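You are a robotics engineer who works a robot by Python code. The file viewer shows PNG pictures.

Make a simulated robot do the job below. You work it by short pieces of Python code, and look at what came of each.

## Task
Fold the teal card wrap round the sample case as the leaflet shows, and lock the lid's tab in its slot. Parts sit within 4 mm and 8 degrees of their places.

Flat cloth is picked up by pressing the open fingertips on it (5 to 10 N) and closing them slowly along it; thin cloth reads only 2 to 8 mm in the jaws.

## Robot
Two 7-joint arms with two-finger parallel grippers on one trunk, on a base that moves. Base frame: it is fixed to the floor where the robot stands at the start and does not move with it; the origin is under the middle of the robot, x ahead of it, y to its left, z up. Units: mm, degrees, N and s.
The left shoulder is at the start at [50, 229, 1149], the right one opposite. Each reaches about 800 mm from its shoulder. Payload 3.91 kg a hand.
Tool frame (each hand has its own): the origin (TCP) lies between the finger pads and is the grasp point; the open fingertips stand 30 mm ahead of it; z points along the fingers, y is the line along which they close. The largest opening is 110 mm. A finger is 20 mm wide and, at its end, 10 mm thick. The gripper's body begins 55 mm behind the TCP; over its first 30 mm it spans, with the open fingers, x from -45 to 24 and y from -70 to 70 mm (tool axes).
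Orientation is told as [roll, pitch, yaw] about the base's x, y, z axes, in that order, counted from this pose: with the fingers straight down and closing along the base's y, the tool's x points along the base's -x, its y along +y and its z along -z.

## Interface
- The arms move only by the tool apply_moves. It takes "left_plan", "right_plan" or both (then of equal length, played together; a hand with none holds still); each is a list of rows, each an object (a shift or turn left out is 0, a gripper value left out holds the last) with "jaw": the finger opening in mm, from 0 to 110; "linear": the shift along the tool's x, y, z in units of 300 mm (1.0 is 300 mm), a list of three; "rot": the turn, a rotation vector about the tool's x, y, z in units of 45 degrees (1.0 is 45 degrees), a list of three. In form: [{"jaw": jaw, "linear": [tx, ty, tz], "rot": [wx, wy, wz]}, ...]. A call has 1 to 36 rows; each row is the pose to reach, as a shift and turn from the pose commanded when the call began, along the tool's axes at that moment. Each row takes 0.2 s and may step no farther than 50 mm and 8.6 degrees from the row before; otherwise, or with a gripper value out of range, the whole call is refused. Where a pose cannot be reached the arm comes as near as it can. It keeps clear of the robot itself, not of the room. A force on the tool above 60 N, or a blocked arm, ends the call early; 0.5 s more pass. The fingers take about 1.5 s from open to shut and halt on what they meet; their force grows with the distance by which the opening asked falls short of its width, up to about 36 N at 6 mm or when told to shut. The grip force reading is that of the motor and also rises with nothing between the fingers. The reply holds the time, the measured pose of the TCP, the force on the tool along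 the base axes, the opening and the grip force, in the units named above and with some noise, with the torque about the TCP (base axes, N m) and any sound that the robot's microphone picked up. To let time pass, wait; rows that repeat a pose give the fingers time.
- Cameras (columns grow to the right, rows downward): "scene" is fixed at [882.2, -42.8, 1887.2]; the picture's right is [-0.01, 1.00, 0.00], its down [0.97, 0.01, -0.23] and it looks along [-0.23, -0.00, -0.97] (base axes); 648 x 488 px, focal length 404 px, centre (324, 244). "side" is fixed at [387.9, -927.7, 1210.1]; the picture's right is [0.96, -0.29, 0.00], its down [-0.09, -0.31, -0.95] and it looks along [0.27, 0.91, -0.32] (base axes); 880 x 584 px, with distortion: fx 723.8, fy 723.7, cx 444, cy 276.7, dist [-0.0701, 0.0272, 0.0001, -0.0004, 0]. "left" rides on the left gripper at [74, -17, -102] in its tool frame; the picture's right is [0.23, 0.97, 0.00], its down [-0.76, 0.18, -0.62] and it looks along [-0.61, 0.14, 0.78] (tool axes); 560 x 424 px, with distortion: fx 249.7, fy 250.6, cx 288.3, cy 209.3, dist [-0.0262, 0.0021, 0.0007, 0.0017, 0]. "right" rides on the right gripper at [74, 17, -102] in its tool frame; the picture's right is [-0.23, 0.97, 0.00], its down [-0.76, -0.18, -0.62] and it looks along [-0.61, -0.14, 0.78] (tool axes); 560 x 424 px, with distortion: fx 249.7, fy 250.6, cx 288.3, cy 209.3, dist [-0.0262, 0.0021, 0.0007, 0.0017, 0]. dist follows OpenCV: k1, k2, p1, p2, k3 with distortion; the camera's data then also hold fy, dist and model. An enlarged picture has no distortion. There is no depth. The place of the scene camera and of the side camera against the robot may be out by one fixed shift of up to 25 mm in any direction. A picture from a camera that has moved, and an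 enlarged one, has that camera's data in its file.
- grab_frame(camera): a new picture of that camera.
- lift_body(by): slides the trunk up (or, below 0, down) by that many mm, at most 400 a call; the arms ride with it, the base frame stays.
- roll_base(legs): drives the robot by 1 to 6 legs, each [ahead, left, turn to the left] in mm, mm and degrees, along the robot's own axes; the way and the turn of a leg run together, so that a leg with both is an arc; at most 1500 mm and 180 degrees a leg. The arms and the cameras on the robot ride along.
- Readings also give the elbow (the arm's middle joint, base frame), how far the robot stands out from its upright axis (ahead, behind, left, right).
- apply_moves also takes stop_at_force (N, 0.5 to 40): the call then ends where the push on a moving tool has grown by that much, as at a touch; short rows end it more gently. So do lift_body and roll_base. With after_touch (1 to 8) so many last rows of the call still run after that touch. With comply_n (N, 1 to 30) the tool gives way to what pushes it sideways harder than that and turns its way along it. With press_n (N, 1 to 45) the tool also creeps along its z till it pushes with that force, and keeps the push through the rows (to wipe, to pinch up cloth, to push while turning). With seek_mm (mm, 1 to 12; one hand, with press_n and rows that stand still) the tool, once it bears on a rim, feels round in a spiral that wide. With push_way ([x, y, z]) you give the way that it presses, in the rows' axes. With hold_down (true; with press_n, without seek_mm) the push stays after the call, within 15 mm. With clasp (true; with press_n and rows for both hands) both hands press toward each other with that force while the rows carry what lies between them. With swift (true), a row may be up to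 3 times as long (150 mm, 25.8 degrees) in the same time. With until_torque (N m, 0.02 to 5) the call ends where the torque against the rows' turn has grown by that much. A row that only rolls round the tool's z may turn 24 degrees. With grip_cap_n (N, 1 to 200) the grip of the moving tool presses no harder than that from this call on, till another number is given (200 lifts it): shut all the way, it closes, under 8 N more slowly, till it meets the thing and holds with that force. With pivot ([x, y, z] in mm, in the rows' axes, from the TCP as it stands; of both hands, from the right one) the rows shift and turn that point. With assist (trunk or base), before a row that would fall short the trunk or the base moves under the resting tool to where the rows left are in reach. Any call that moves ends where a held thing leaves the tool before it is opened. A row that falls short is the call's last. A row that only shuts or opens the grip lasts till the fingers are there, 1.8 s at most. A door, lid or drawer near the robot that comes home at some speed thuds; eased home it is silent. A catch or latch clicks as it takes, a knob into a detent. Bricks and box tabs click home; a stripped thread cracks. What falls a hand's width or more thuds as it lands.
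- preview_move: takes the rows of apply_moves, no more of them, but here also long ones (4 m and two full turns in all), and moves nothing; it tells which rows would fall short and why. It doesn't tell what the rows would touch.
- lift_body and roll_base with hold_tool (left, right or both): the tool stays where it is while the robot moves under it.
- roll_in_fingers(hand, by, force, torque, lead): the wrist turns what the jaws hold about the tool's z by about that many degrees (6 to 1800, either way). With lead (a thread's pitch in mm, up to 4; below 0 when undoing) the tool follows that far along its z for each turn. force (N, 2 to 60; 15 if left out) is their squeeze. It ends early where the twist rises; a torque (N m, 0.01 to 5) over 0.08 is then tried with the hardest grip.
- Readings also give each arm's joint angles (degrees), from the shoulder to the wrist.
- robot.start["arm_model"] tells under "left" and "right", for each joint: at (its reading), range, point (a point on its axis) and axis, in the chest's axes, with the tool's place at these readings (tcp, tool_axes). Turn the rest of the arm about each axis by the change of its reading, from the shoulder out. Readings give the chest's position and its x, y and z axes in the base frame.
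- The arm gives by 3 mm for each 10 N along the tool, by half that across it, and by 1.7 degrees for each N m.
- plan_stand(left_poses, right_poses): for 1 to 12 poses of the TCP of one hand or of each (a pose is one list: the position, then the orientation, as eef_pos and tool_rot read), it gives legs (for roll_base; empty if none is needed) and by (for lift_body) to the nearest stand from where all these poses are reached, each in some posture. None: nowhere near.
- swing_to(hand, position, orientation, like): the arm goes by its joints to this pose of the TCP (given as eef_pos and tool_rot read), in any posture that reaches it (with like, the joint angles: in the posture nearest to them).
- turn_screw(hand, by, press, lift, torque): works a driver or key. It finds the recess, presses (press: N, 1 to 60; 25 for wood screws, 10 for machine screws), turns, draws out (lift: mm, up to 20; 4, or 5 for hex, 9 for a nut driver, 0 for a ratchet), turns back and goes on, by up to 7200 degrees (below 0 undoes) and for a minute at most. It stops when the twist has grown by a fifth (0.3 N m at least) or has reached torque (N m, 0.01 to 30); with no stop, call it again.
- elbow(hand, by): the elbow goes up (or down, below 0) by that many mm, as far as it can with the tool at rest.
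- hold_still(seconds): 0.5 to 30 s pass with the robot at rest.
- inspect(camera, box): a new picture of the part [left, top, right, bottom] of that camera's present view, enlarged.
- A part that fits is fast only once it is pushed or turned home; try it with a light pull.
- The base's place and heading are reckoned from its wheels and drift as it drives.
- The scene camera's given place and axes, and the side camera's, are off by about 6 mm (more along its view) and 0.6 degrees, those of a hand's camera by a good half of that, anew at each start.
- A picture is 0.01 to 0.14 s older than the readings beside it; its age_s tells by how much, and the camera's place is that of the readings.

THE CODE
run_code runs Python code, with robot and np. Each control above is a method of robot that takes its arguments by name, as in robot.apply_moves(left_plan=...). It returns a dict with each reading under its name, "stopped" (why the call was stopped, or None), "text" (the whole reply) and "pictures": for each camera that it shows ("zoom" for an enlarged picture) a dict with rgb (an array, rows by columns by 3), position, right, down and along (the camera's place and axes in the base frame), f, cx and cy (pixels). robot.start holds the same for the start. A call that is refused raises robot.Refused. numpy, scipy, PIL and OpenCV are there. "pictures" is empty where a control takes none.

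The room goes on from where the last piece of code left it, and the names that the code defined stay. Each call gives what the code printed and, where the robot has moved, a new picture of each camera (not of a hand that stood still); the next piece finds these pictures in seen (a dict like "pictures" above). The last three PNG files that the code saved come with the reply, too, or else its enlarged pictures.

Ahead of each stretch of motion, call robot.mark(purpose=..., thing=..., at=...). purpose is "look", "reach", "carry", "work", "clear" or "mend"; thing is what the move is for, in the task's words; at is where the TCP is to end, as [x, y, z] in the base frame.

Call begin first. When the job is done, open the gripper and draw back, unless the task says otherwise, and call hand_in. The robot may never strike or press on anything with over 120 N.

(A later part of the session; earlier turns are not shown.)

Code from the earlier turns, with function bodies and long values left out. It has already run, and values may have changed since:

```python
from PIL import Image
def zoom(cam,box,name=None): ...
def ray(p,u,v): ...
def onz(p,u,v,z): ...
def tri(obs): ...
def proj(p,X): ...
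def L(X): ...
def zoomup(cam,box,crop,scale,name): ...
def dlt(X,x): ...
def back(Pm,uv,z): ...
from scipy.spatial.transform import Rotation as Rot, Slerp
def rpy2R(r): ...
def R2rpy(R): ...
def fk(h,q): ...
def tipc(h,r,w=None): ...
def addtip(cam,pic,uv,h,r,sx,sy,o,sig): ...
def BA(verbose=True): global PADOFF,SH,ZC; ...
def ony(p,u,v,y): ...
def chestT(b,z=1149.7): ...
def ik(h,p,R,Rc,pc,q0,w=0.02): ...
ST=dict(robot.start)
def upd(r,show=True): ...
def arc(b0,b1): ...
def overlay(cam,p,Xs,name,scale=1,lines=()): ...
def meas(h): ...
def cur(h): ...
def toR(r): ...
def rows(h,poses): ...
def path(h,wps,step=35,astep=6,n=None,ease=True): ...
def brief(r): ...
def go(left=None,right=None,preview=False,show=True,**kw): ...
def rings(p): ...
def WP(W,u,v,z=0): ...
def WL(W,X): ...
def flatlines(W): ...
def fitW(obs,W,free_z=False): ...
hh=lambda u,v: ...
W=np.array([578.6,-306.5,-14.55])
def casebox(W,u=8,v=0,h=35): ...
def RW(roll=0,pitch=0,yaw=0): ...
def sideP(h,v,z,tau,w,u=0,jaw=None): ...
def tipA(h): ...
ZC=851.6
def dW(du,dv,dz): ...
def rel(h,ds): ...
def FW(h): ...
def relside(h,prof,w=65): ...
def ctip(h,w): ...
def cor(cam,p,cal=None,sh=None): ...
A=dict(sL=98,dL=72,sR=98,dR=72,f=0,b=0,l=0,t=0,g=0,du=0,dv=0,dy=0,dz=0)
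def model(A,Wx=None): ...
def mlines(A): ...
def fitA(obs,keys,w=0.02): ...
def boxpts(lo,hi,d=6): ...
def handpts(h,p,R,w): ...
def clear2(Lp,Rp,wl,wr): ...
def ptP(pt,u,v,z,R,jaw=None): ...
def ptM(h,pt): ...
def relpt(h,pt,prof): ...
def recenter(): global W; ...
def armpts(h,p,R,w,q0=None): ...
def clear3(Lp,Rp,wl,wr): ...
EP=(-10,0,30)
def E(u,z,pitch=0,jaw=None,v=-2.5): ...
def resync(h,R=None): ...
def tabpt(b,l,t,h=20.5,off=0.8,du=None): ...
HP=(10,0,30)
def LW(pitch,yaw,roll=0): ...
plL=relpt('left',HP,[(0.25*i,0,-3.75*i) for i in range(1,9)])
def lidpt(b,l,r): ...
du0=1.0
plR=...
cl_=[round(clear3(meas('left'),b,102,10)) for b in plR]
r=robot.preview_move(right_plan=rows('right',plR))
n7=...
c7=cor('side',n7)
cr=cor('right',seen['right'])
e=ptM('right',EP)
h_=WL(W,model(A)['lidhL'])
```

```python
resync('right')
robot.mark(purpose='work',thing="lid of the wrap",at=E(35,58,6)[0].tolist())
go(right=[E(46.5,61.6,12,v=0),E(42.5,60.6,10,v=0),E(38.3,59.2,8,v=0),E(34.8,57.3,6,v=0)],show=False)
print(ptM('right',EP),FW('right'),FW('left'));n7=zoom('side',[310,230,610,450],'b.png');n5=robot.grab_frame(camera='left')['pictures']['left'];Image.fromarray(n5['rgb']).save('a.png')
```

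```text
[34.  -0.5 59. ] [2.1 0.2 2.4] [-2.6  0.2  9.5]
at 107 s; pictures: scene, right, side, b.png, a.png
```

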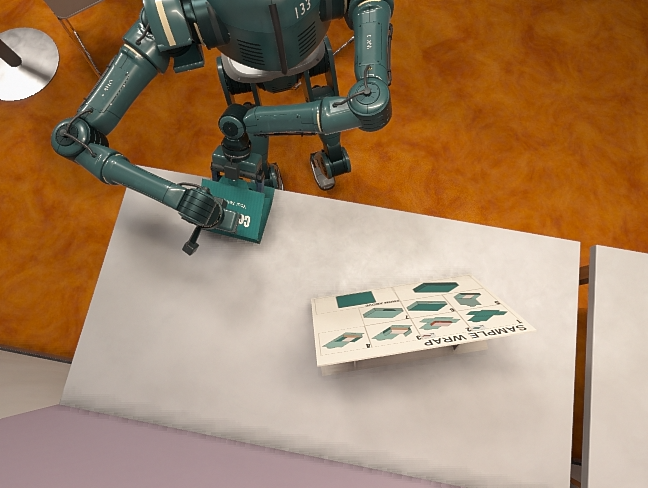

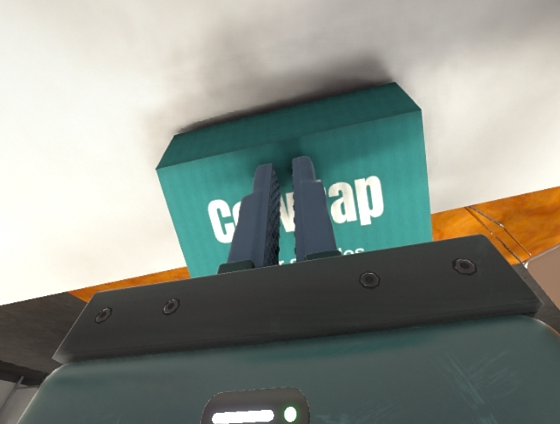

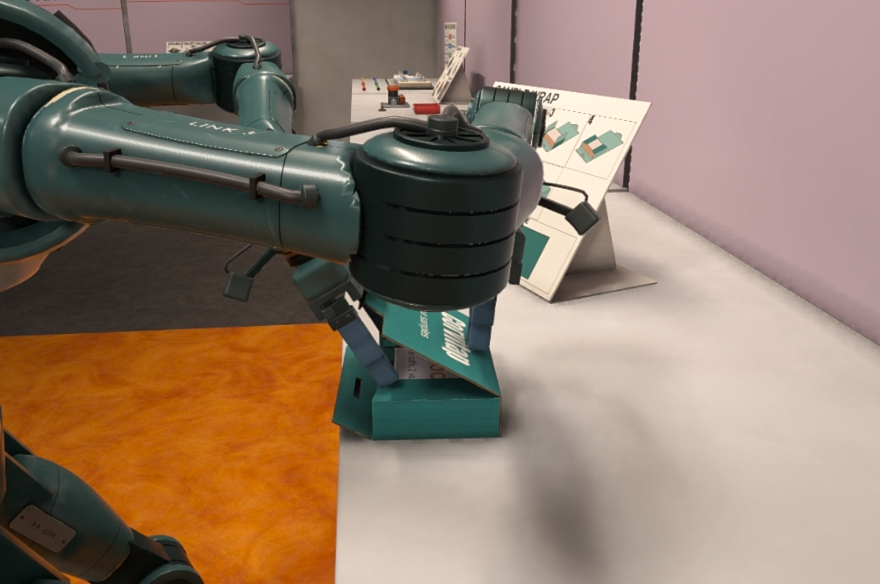

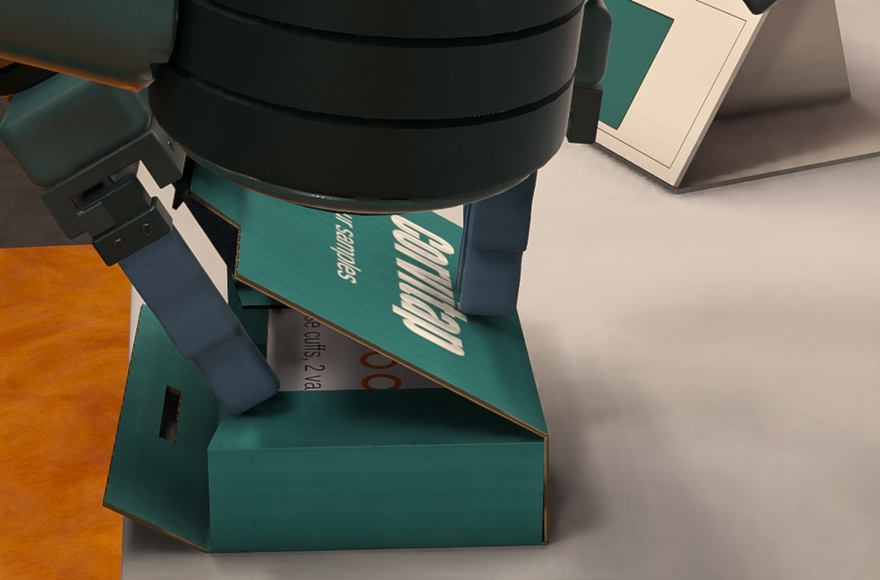

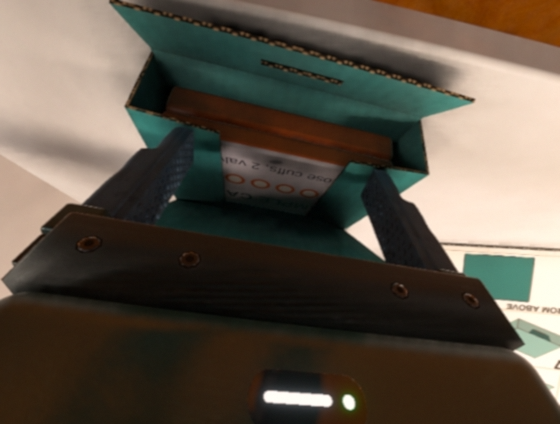

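```python
c5=cor('left',n5);A.update(b=90,l=60)
fitA([(c5,'frontL',(475,100.5)),(c5,'topFL',(428,173)),(c5,'topFR',(125,105)),(c5,'fhL',(423,119)),(c5,'fhR',(152,52))],['du','dv','dy','sL','sR'])
recenter();print(W);resync('left')
def EL(u,z,pitch,jaw=None,v=0): return ptP(EP,u,v,z,LW(pitch,0),jaw)
print(ptM('left',EP))
plL=[EL(-33.5,53,-30,v=1),EL(-36,60,-30,v=1),EL(-50,63,-32,90),EL(-70,60,-34,90),EL(-88,51,-36,90),EL(-98,37,-38,90),EL(-99.5,23,-40,90),EL(-96.5,15.5,-40,90),EL(-92,14.5,-40,90)]
r=robot.preview_move(left_plan=rows('left',plL));print(r['text'])
if 'every row' in r['text']:
    robot.mark(purpose='reach',thing="front wall of the wrap",at=plL[-1][0].tolist())
    go(left=plL);print(ptM('left',EP),FW('left'),FW('right'));n7=zoom('side',[290,260,560,460],'b.png')
```

```text
{'du': 1.2, 'dv': 0.1, 'dy': 0.2, 'sL': 88.8, 'sR': 88.1} res [ 0.1  0.1 -0.   0.2 -0.4  1.6 -1.5 -1.7  1.9 -1.8]
[ 554.8 -299.6  -13.7]
[-32.8   3.   48.7]
every row is in reach
t 108.9 stopped: None
  left [437.8, -271.0, 882.2] [0.4, -39.8, -13.9] F [-0.6, 0.6, 0.1] M [0.03, 0.02, -0.02] w 89.7 0.0 q [89.3, -14.2, -112.7, 111.9, -139.5, 79.9, -70.3]
  right [599.2, -311.2, 939.6] [0.3, -6.2, 165.8] F [1.4, -0.5, 2.7] M [0.0, 0.05, 0.01] w 9.8 0.1 q [79.6, 52.7, -80.4, 103.0, -89.8, 94.1, 79.6]
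  > left joints allow a turn about the tool's z of: [110.0, -270.0]
[-93.5   0.1  14. ] [-0.7  0.4  0.1] [ 1.5 -0.2  2.7]
at 109 s; pictures: scene, left, side, b.png
```

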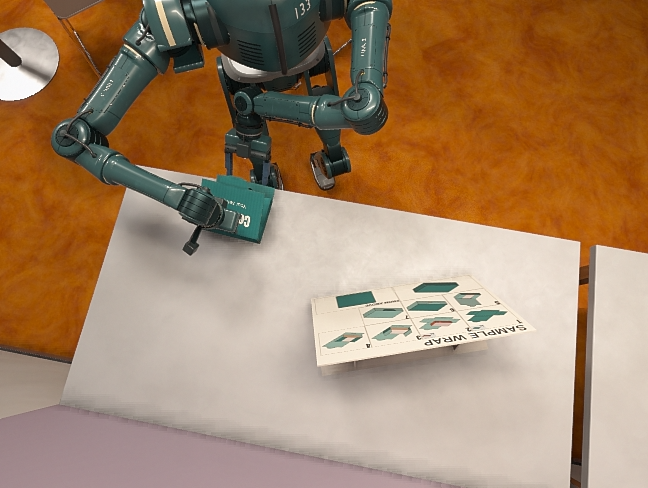

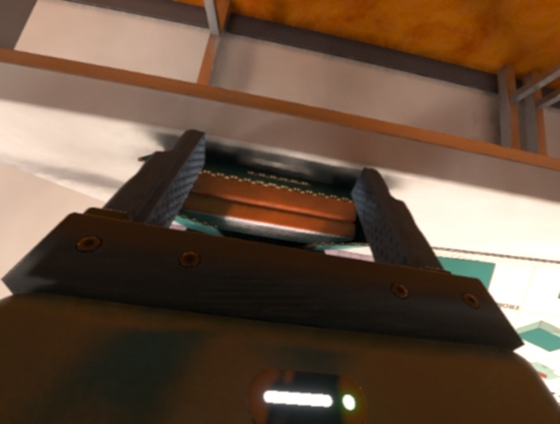

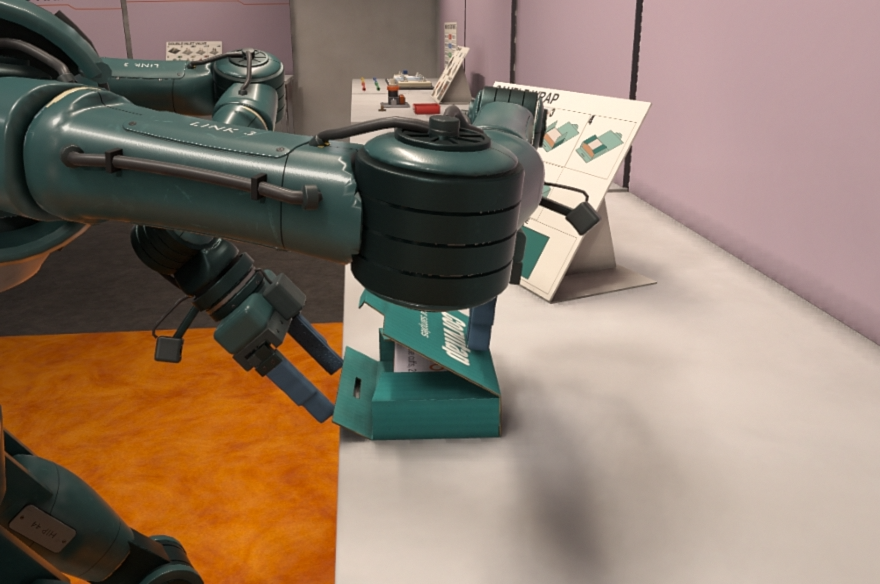

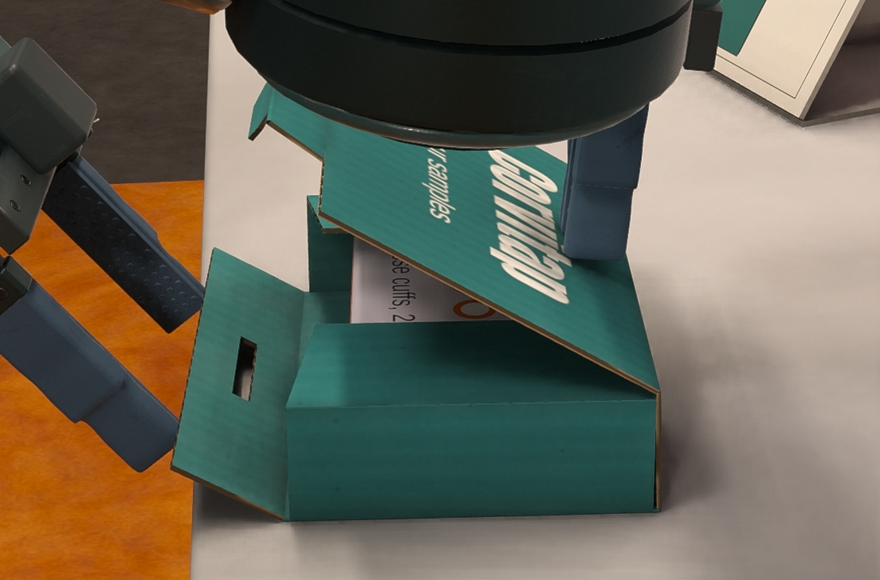

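```python
plL=[EL(u,z,p_) for u,z,p_ in [(-89.5,16.5,-40),(-87,20,-40),(-84,23.3,-40),(-79.5,27.4,-39),(-74.3,30.6,-38),(-68.6,32.6,-37),(-64,33.4,-36),(-60.6,33.6,-35)]]
robot.mark(purpose='work',thing="front wall of the wrap",at=plL[-1][0].tolist())
go(left=plL,show=False);print(ST['stopped'],ptM('left',EP),FW('left'),FW('right'),ptM('right',EP));n7=zoom('side',[290,260,560,460],'b.png');n8=zoom('side',[320,265,466,362],'c.png');n5=zoom('left',[130,110,430,280],'a.png')
```

```text
None [-61.5  -0.6  32.9] [-1.7 -0.1 -0.1] [ 2.2 -0.4  1.6] [32.7 -0.7 58.9]
at 111 s; pictures: scene, left, side, b.png, c.png, a.png
```

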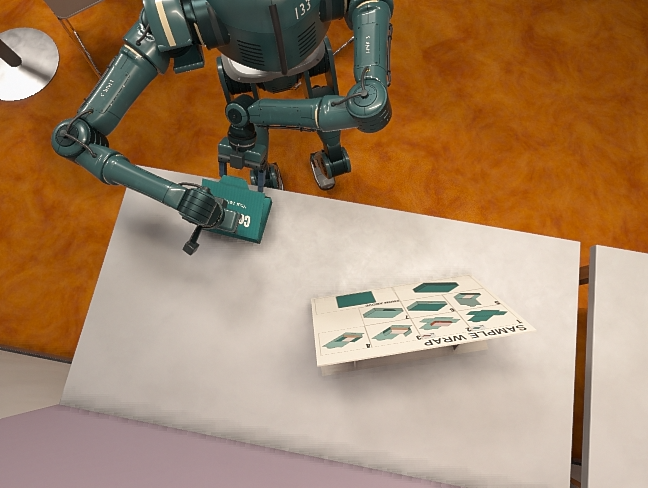

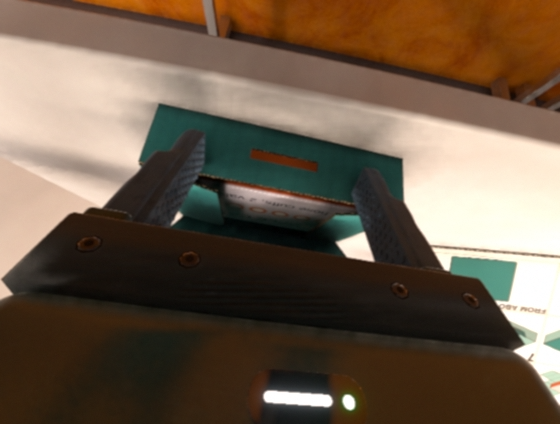

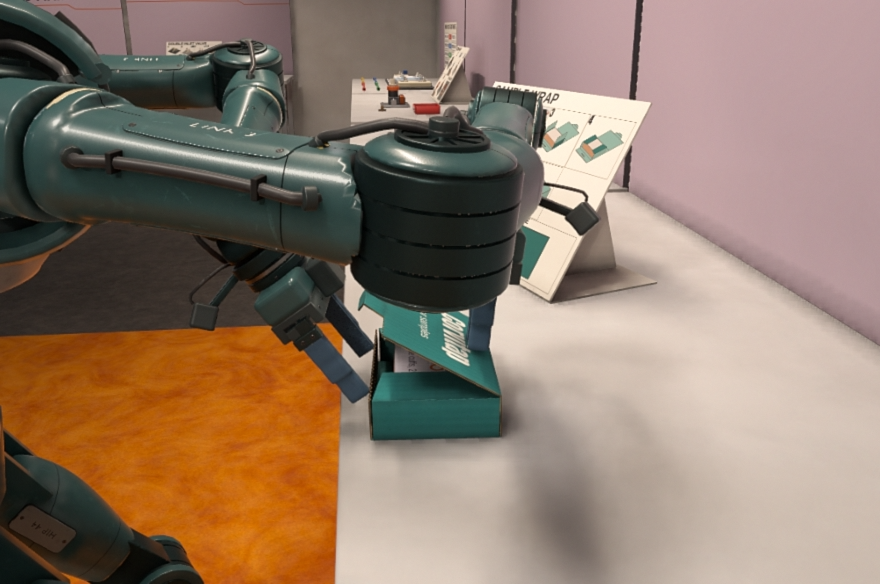

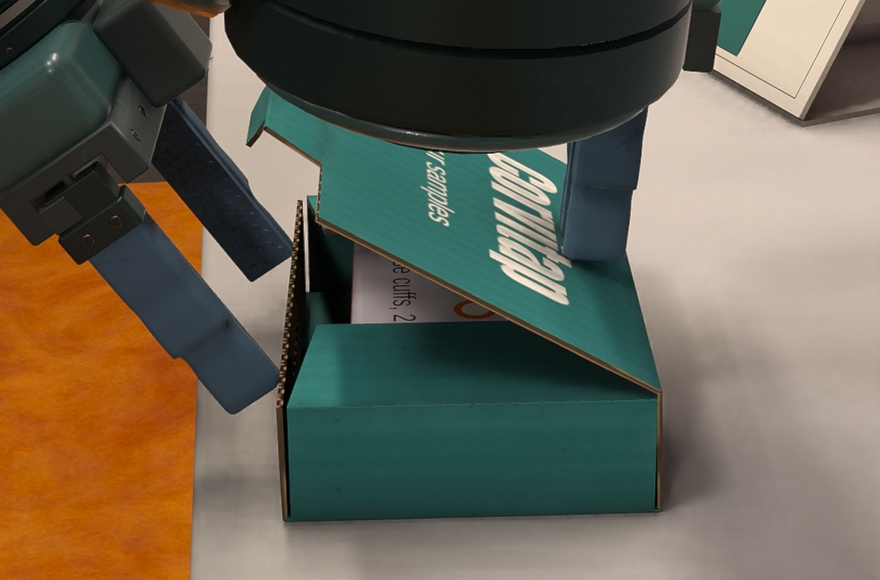

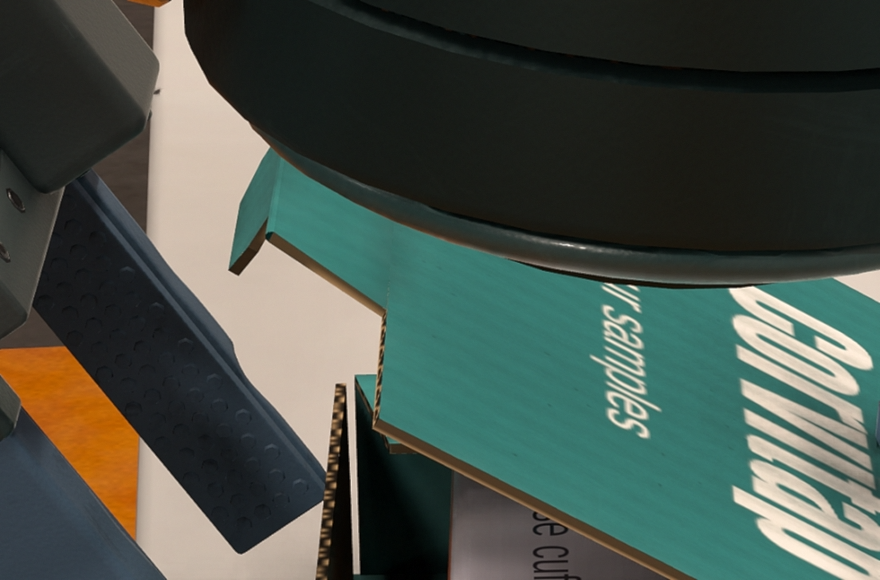

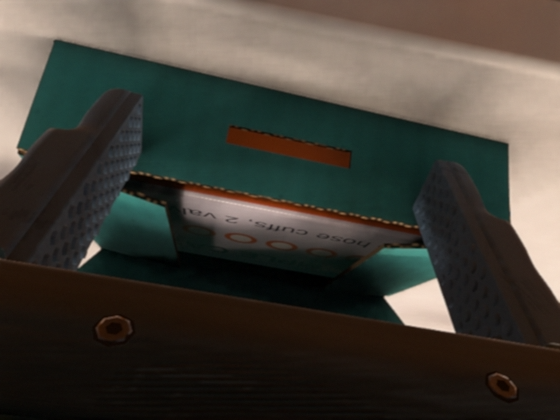

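```python
c7=cor('side',n7);c8=cor('side',n8);A.update(f=87,b=90,l=61,t=12,g=82)
fitA([(c7,'lidR',(317,220)),(c7,'lidhR',(660,393)),(c7,'bhR',(660,510)),(c7,'fhR',(286,519)),(c7,'frontR',(279,407)),(c7,'frontL',(300,201)),(c8,'lidR',(376,427)),(c8,'tabhR',(385,315)),(c8,'tabR',(270,237)),(c8,'tipR',(234,272))],['du','dv','dy','dz','b','l','t','g','f'],w=0.2)
overlay('side',n8,[],'c.png',2,mlines(A))
n9=zoom('scene',[180,155,288,236]);overlay('scene',n9,[],'b.png',2,mlines(A))
```

```text
{'du': -0.2, 'dv': -1.9, 'dy': -0.7, 'dz': -0.1, 'b': 90.8, 'l': 59.3, 't': 2.1, 'g': 86.9, 'f': 87.8} res [ 0.   0.2 -0.3 -2.  -1.9  1.5  2.   2.2 -0.5 -0.   0.5 -2.1  0.2 -0.9  0.6  1.  -0.8  0.4  0.1 -0.5]
at 111 s; pictures: c.png, b.png
```

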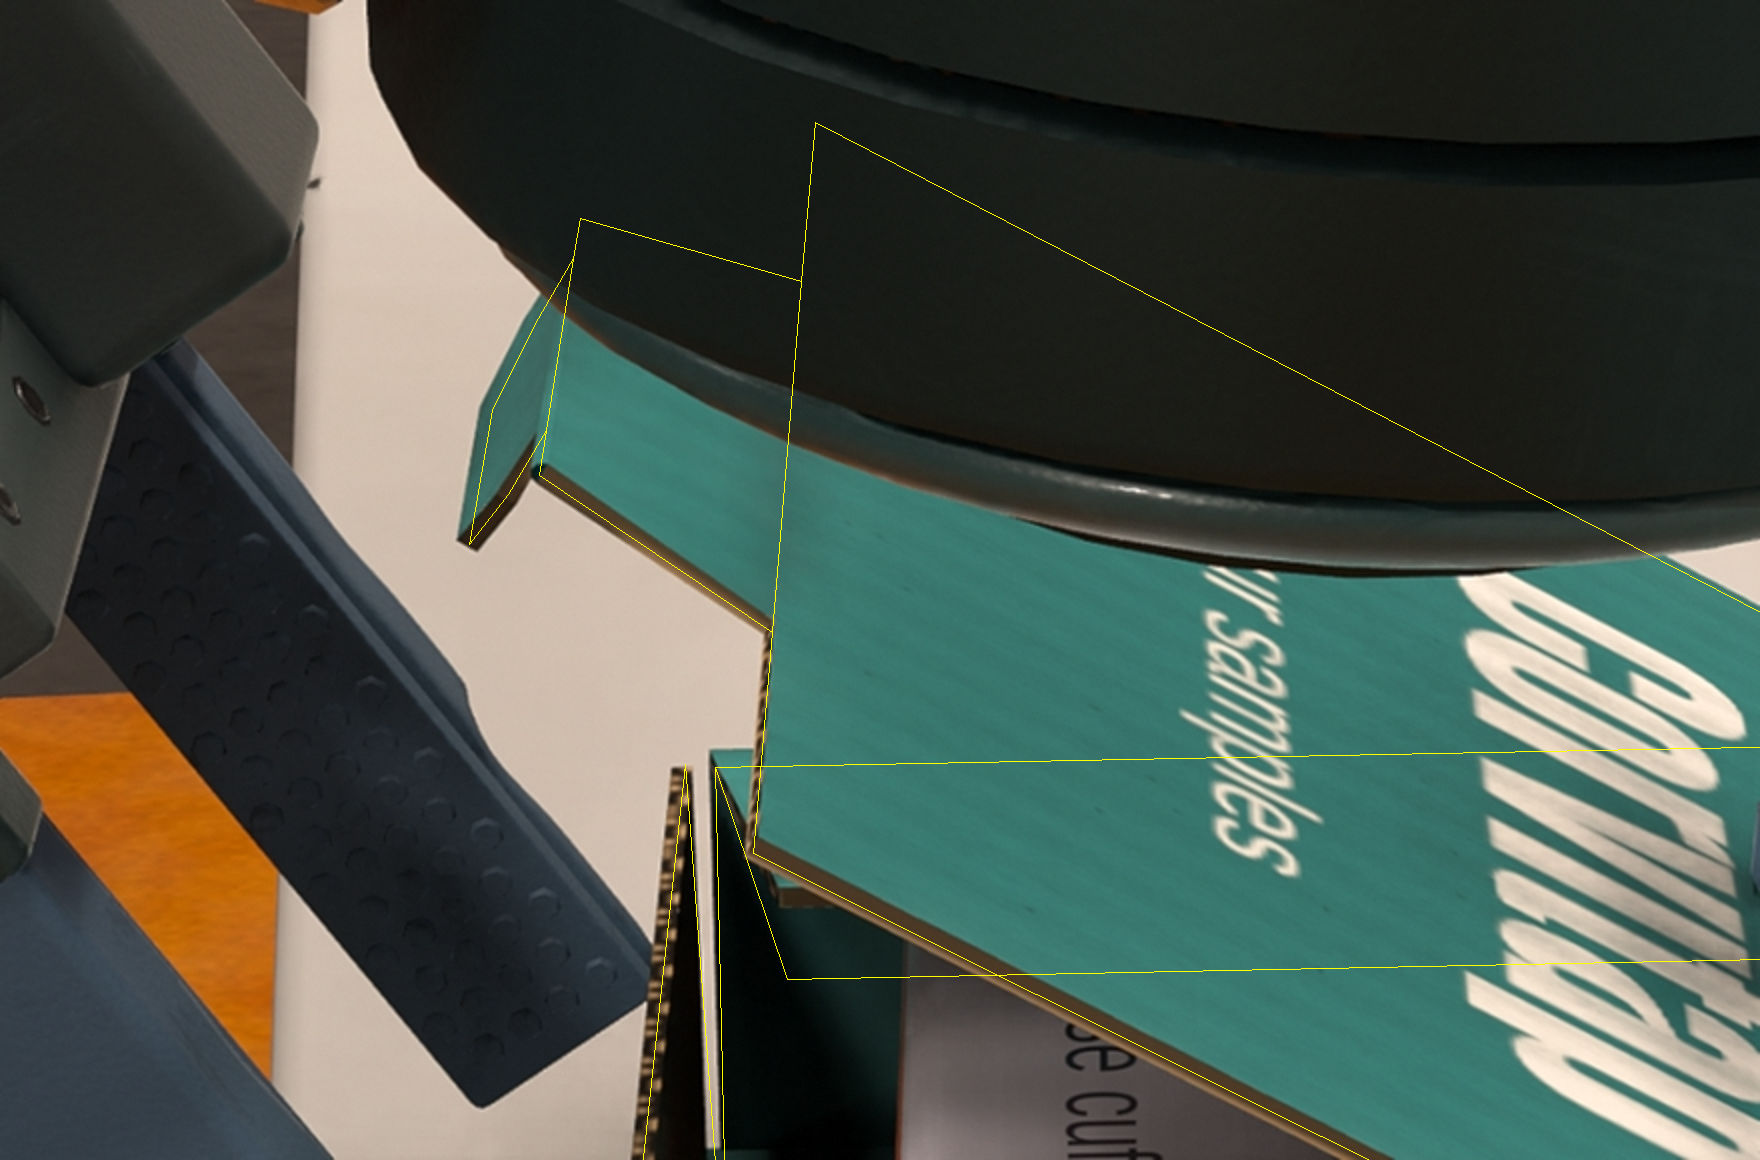

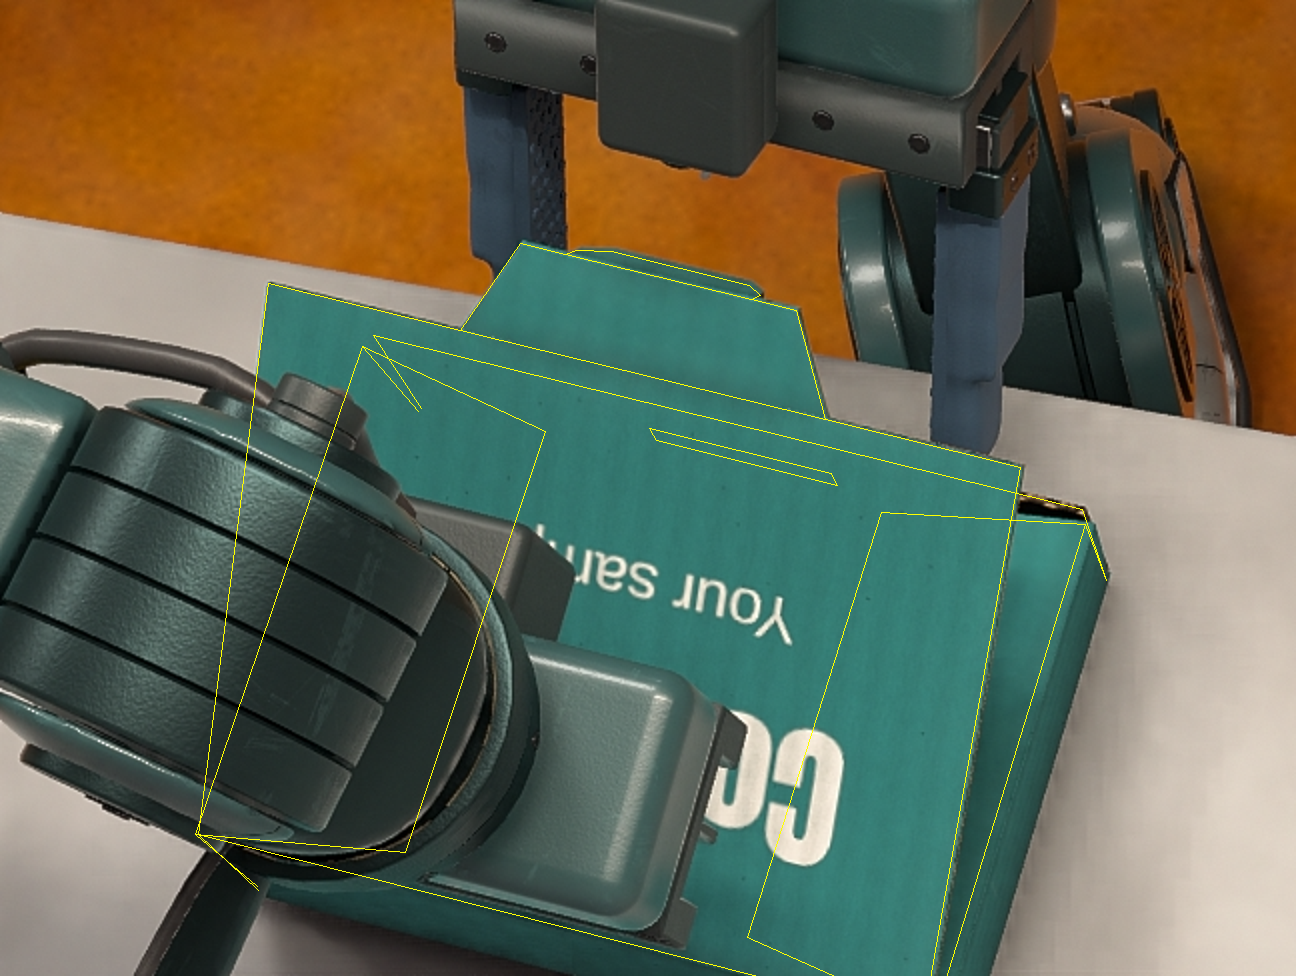

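```python
SO=dict(du=A['du'],dv=A['dv'],dy=A['dy']);A.update(du=0,dv=0,dy=0)
def cpt(h,pt): p,R=cur(h);return WL(W,p+R@np.array(pt,float))
print(cpt('right',EP),ptM('right',EP))
resync('right')
def E(u,z,pitch=0,jaw=None,v=-0.7): return ptP(EP,u,v,z,Rot.from_rotvec(dW(0,1,0)*np.radians(pitch)).as_matrix()@RW(0,0,-180.3),jaw)
plR=[E(58.6-30.5*np.cos(np.radians(a))+0.8*np.sin(np.radians(a)),42.5+30.5*np.sin(np.radians(a))-0.2,p_) for a,p_ in [(25,5),(19,3.5),(13,2),(8,1),(4,0.5),(1,0)]]
robot.mark(purpose='work',thing="lid of the wrap",at=plR[-1][0].tolist())
go(right=plR,show=False);print(ST['stopped'],ptM('right',EP),FW('right'),ST['right_moment'],FW('left'));n7=zoom('side',[310,300,530,446],'b.png');n5=zoom('left',[130,80,430,280],'a.png')
```

```text
[33.6 -0.2 57.3] [32.7 -0.7 58.9]
None [29.5 -1.  43.1] [1.9 0.9 3.2] [0.05, -0.04, -0.02] [-1.6  0.1  0.3]
at 112 s; pictures: scene, right, side, b.png, a.png
```

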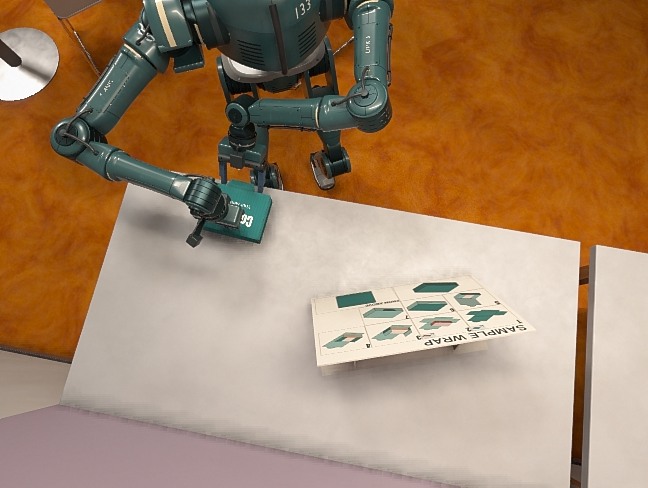

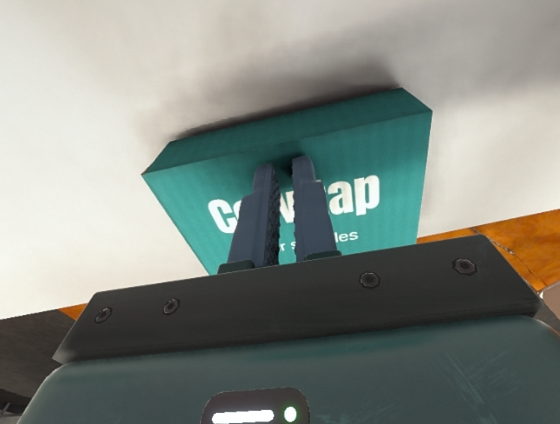

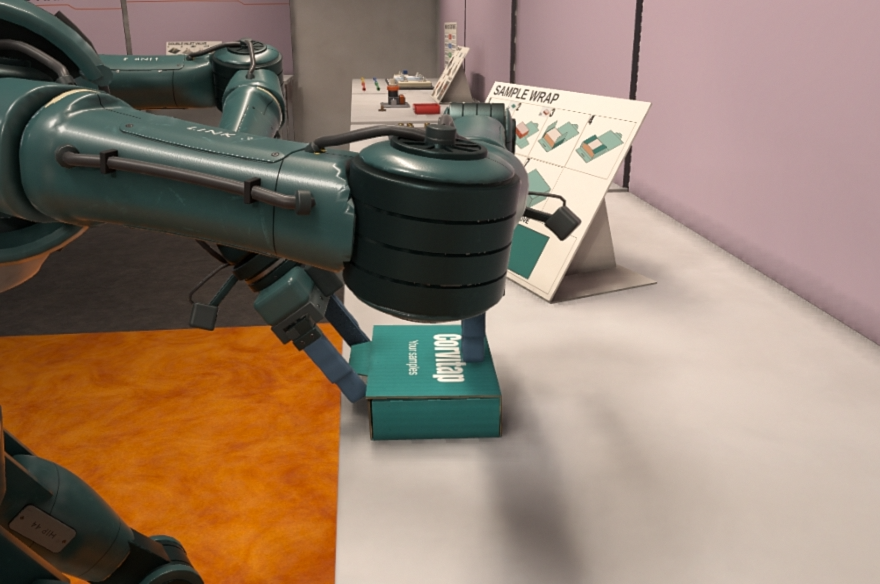

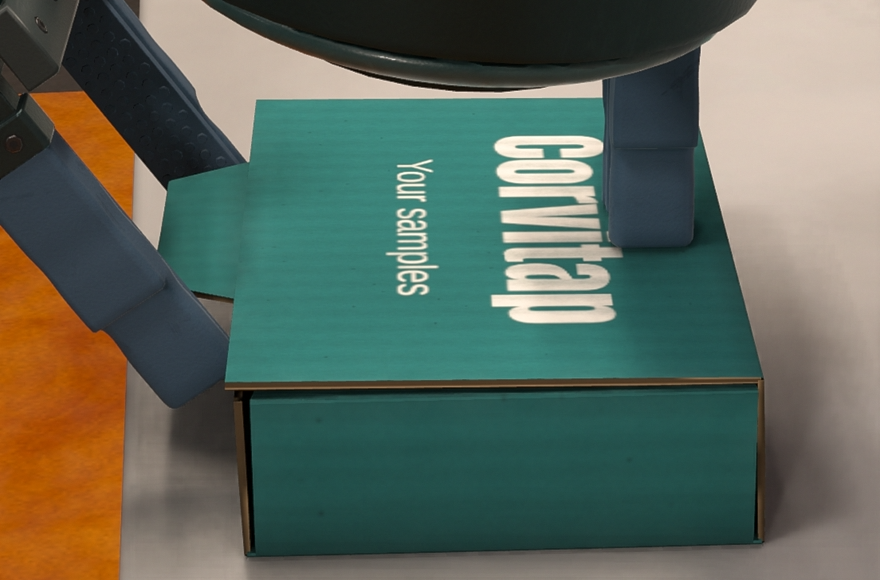

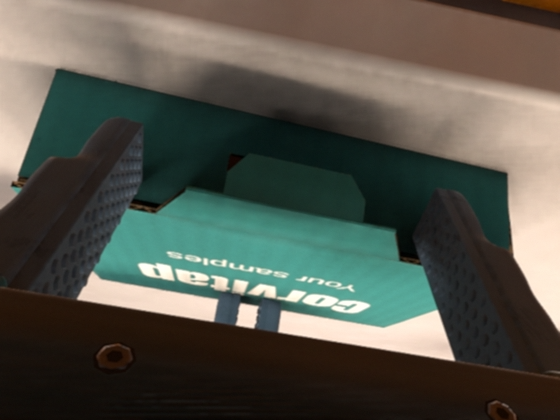

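```python
resync('right')
go(right=relpt('right',(10,0,30),[(0,-0.4,0.7),(0,-0.8,1.3),(0,-0.8,1.3),(0,-0.8,1.3)]),press_n=7,hold_down=True,show=False)
print(ptM('right',EP),ST['right_tool_rot'],FW('right'),ST['right_moment'])
def two(u2,z2,w,u1=-60.3,z1=33,v1=54.5,pitch=-35,jaw=None):
    L_=w+10;dv=np.sqrt(L_**2-(u1-u2)**2-(z1-z2)**2);y=dW(u1-u2,dv,z1-z2)/L_
    z=LW(pitch,0)[:,2];z=z-(z@y)*y;z/=np.linalg.norm(z);R=np.stack([np.cross(y,z),y,z],1)
    return ptP((-10,w/2+10,30),u1,v1,z1,R,jaw)
resync('left')
plL=[two(u,z,w,jaw=w) for u,z,w in [(-66,35,90),(-72,41,90),(-77,48,90),(-79.5,54,86),(-79.5,56,81),(-79.5,56,76),(-79.5,56,71),(-79.5,55,66)]]
cl_=[round(clear3(b,meas('right'),b[2],10)) for b in plL];print(cl_)
r=robot.preview_move(left_plan=rows('left',plL));print(r['text'])
def p12():
    w=ST['left_grip_width'];return ptM('left',(-10,w/2+10,30)),ptM('left',(-10,-w/2,30))
if 'every row' in r['text'] and min(cl_)>18:
    robot.mark(purpose='reach',thing="lid's tab",at=plL[-1][0].tolist())
    go(left=plL,show=False);print(ST['stopped'],p12(),FW('left'),FW('right'));n7=zoom('side',[300,315,476,447],'b.png');n5=zoom('left',[130,80,430,280],'a.png')
```

```text
[29.   0.8 42.3] [0.1, -1.3, 166.2] [1.  0.9 6.2] [0.0, -0.07, -0.01]
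[83, 84, 86, 88, 89, 90, 90, 91]
every row is in reach
None (array([-61.9,  53. ,  36.5]), array([-81.1, -16.5,  58.7])) [-1.8 -2.1  1.4] [1.  0.8 6.8]
at 115 s; pictures: scene, left, side, b.png, a.png
```

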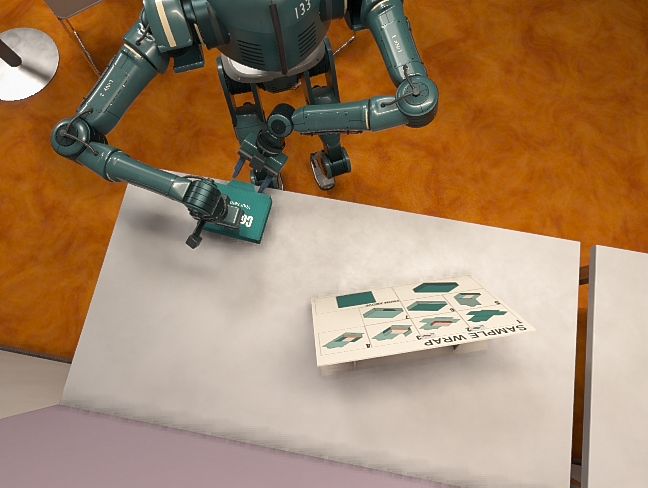

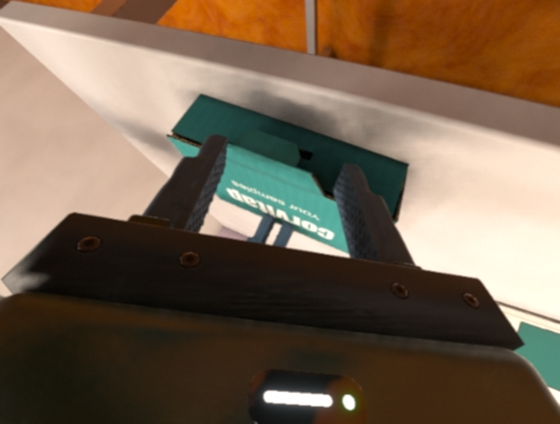

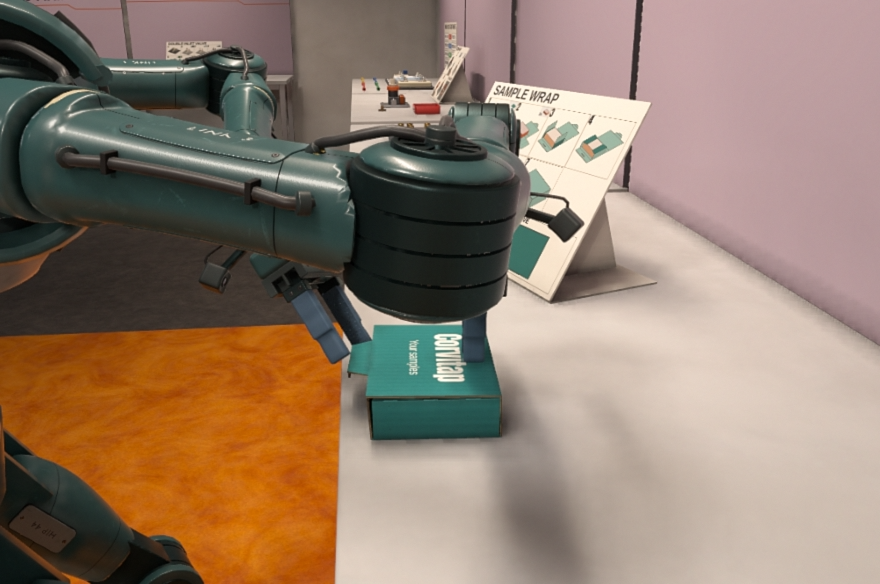

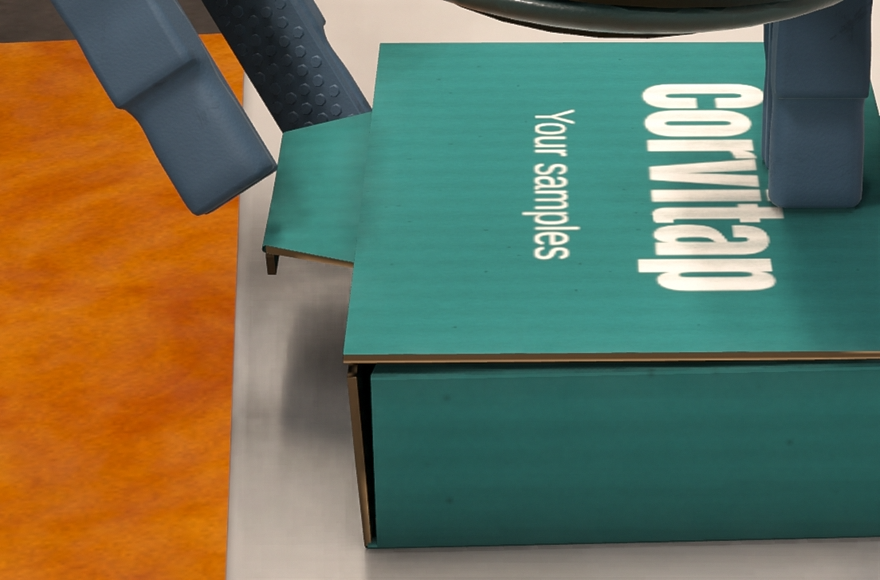

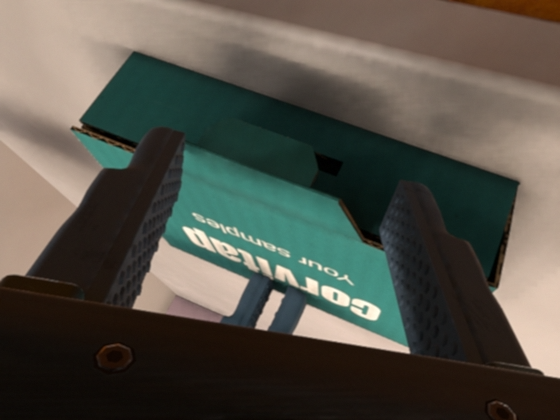

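```python
c7=cor('side',n7);A.update(SO);A.update(f=85,b=90,l=89,t=2,g=86,dL=88,dR=88)
fitA([(c7,'lidR',(343.5,358.5)),(c7,'lidL',(380,46)),(c7,'fhR',(369,545)),(c7,'frontR',(353,375)),(c7,'tabhR',(354,265)),(c7,'tabR',(266,250)),(c7,'tipR',(273,274)),(c7,'topFR',(372,376))],['du','dv','dy','l','t','g','f'],w=0.2)
M=model(A)
def rl(X): return WL(W,X)-[A['du'],A['dv'],A['dz']]
print({k:rl((M[k+'L']+M[k+'R'])/2) for k in('tabh','tab','tip','front','slotlo','slothi')})
overlay('side',n7,list(tipc('left',ST).values()),'b.png',1,mlines(A))
SO=dict(du=A['du'],dv=A['dv'],dy=A['dy'],dz=A['dz'])
c5=cor('left',n5);A.update(du=0,dv=0,dy=0)
fitA([(c5,'fhR',(134,53)),(c5,'fhL',(518,182)),(c5,'frontR',(81,122)),(c5,'lidR',(71,129)),(c5,'tabL',(340,199)),(c5,'tabhL',(364,240)),(c5,'slotloL',(342,162))],['du','dv','dy','dz'],w=0.2)
print([p-[A['du'],A['dv'],A['dz']] for p in p12()])
overlay('left',n5,list(tipc('left',ST).values()),'a.png',2,mlines(A))
```

```text
{'du': -1.0, 'dv': -0.1, 'dy': -0.5, 'l': 89.6, 't': 2.9, 'g': 87.5, 'f': 87.1} res [ 2.3 -0.6 -0.3  0.9  0.7 -0.5 -0.2 -3.   2.  -0.4 -0.8  0.2 -0.1 -0.1 -3.5  3.8]
{'tabh': array([-62.4,   0.6,  43.3]), 'tab': array([-82.9,   0.7,  42.4]), 'tip': array([-82.9,   0.7,  29. ]), 'front': array([-61.1,   0.5,  40. ]), 'slotlo': array([-59.9,   0.5,  16.9]), 'slothi': array([-60.2,   0.5,  23.7])}
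{'du': -0.9, 'dv': -0.7, 'dy': -0.2, 'dz': -0.9} res [ 0.8 -0.5  0.8  0.1 -2.   1.   1.9 -1.7 -0.9 -0.7 -1.  -0.3  0.8  2.2]
[array([-61. ,  53.7,  37.5]), array([-80.2, -15.8,  59.6])]
at 115 s; pictures: b.png, a.png
```

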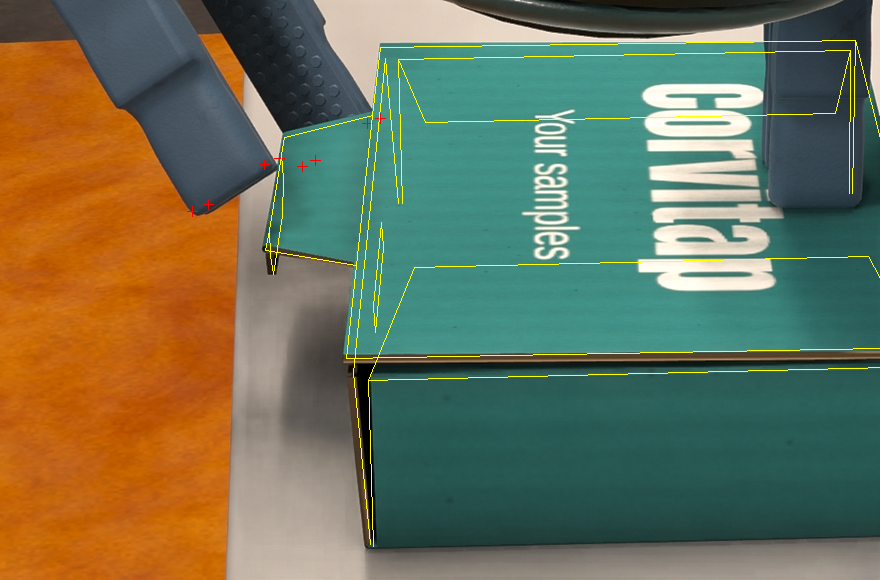

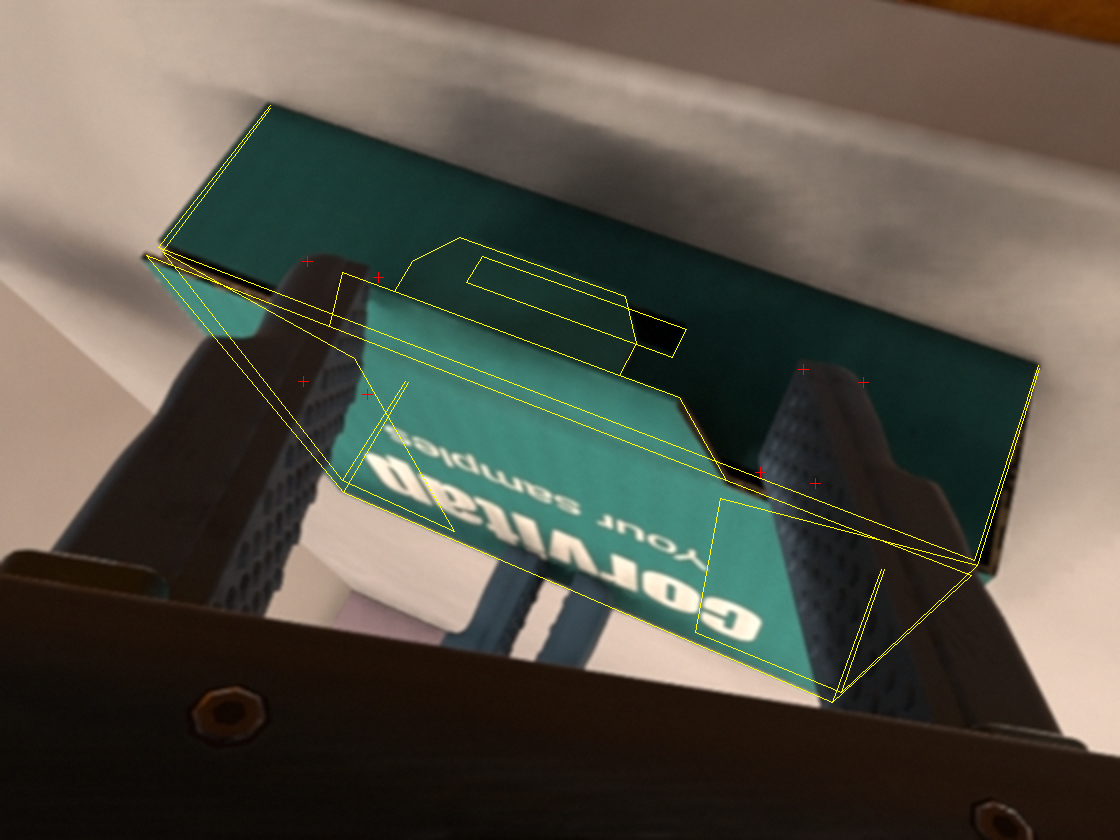

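```python
SO=dict(du=SO['du']-A['du'],dv=SO['dv']-A['dv'],dy=SO['dy']-A['dy'],dz=SO['dz']-A['dz'])
ZC+=A['dz'];A['dz']=0;recenter();resync('left');print(p12())
plL=[two(u,z,66,u1=-59.6,z1=z1,v1=54) for u,z,z1 in [(-79.5,55,36),(-78.9,49,34),(-78.7,43,33),(-77.7,37.2,33),(-75,31.8,33),(-73.2,29.6,33),(-72,32,33.5)]]
r=robot.preview_move(left_plan=rows('left',plL));print(r['text'])
if 'every row' in r['text']:
    robot.mark(purpose='work',thing="lid's tab",at=two(-62,27,66)[0].tolist())
    go(left=plL,show=False);print(ST['stopped'],p12(),FW('left'),FW('right'));n7=zoom('side',[315,330,461,427],'b.png');n5=zoom('left',[130,80,430,280],'a.png')
```

```text
(array([-61.2,  53.5,  37.5]), array([-80.2, -16.1,  59.6]))
every row is in reach
None (array([-60.7,  55.4,  31. ]), array([-73.1, -19.3,  29.1])) [-3.9  1.3  1.1] [ 0.9 -0.8  8.7]
at 117 s; pictures: scene, left, side, b.png, a.png
```

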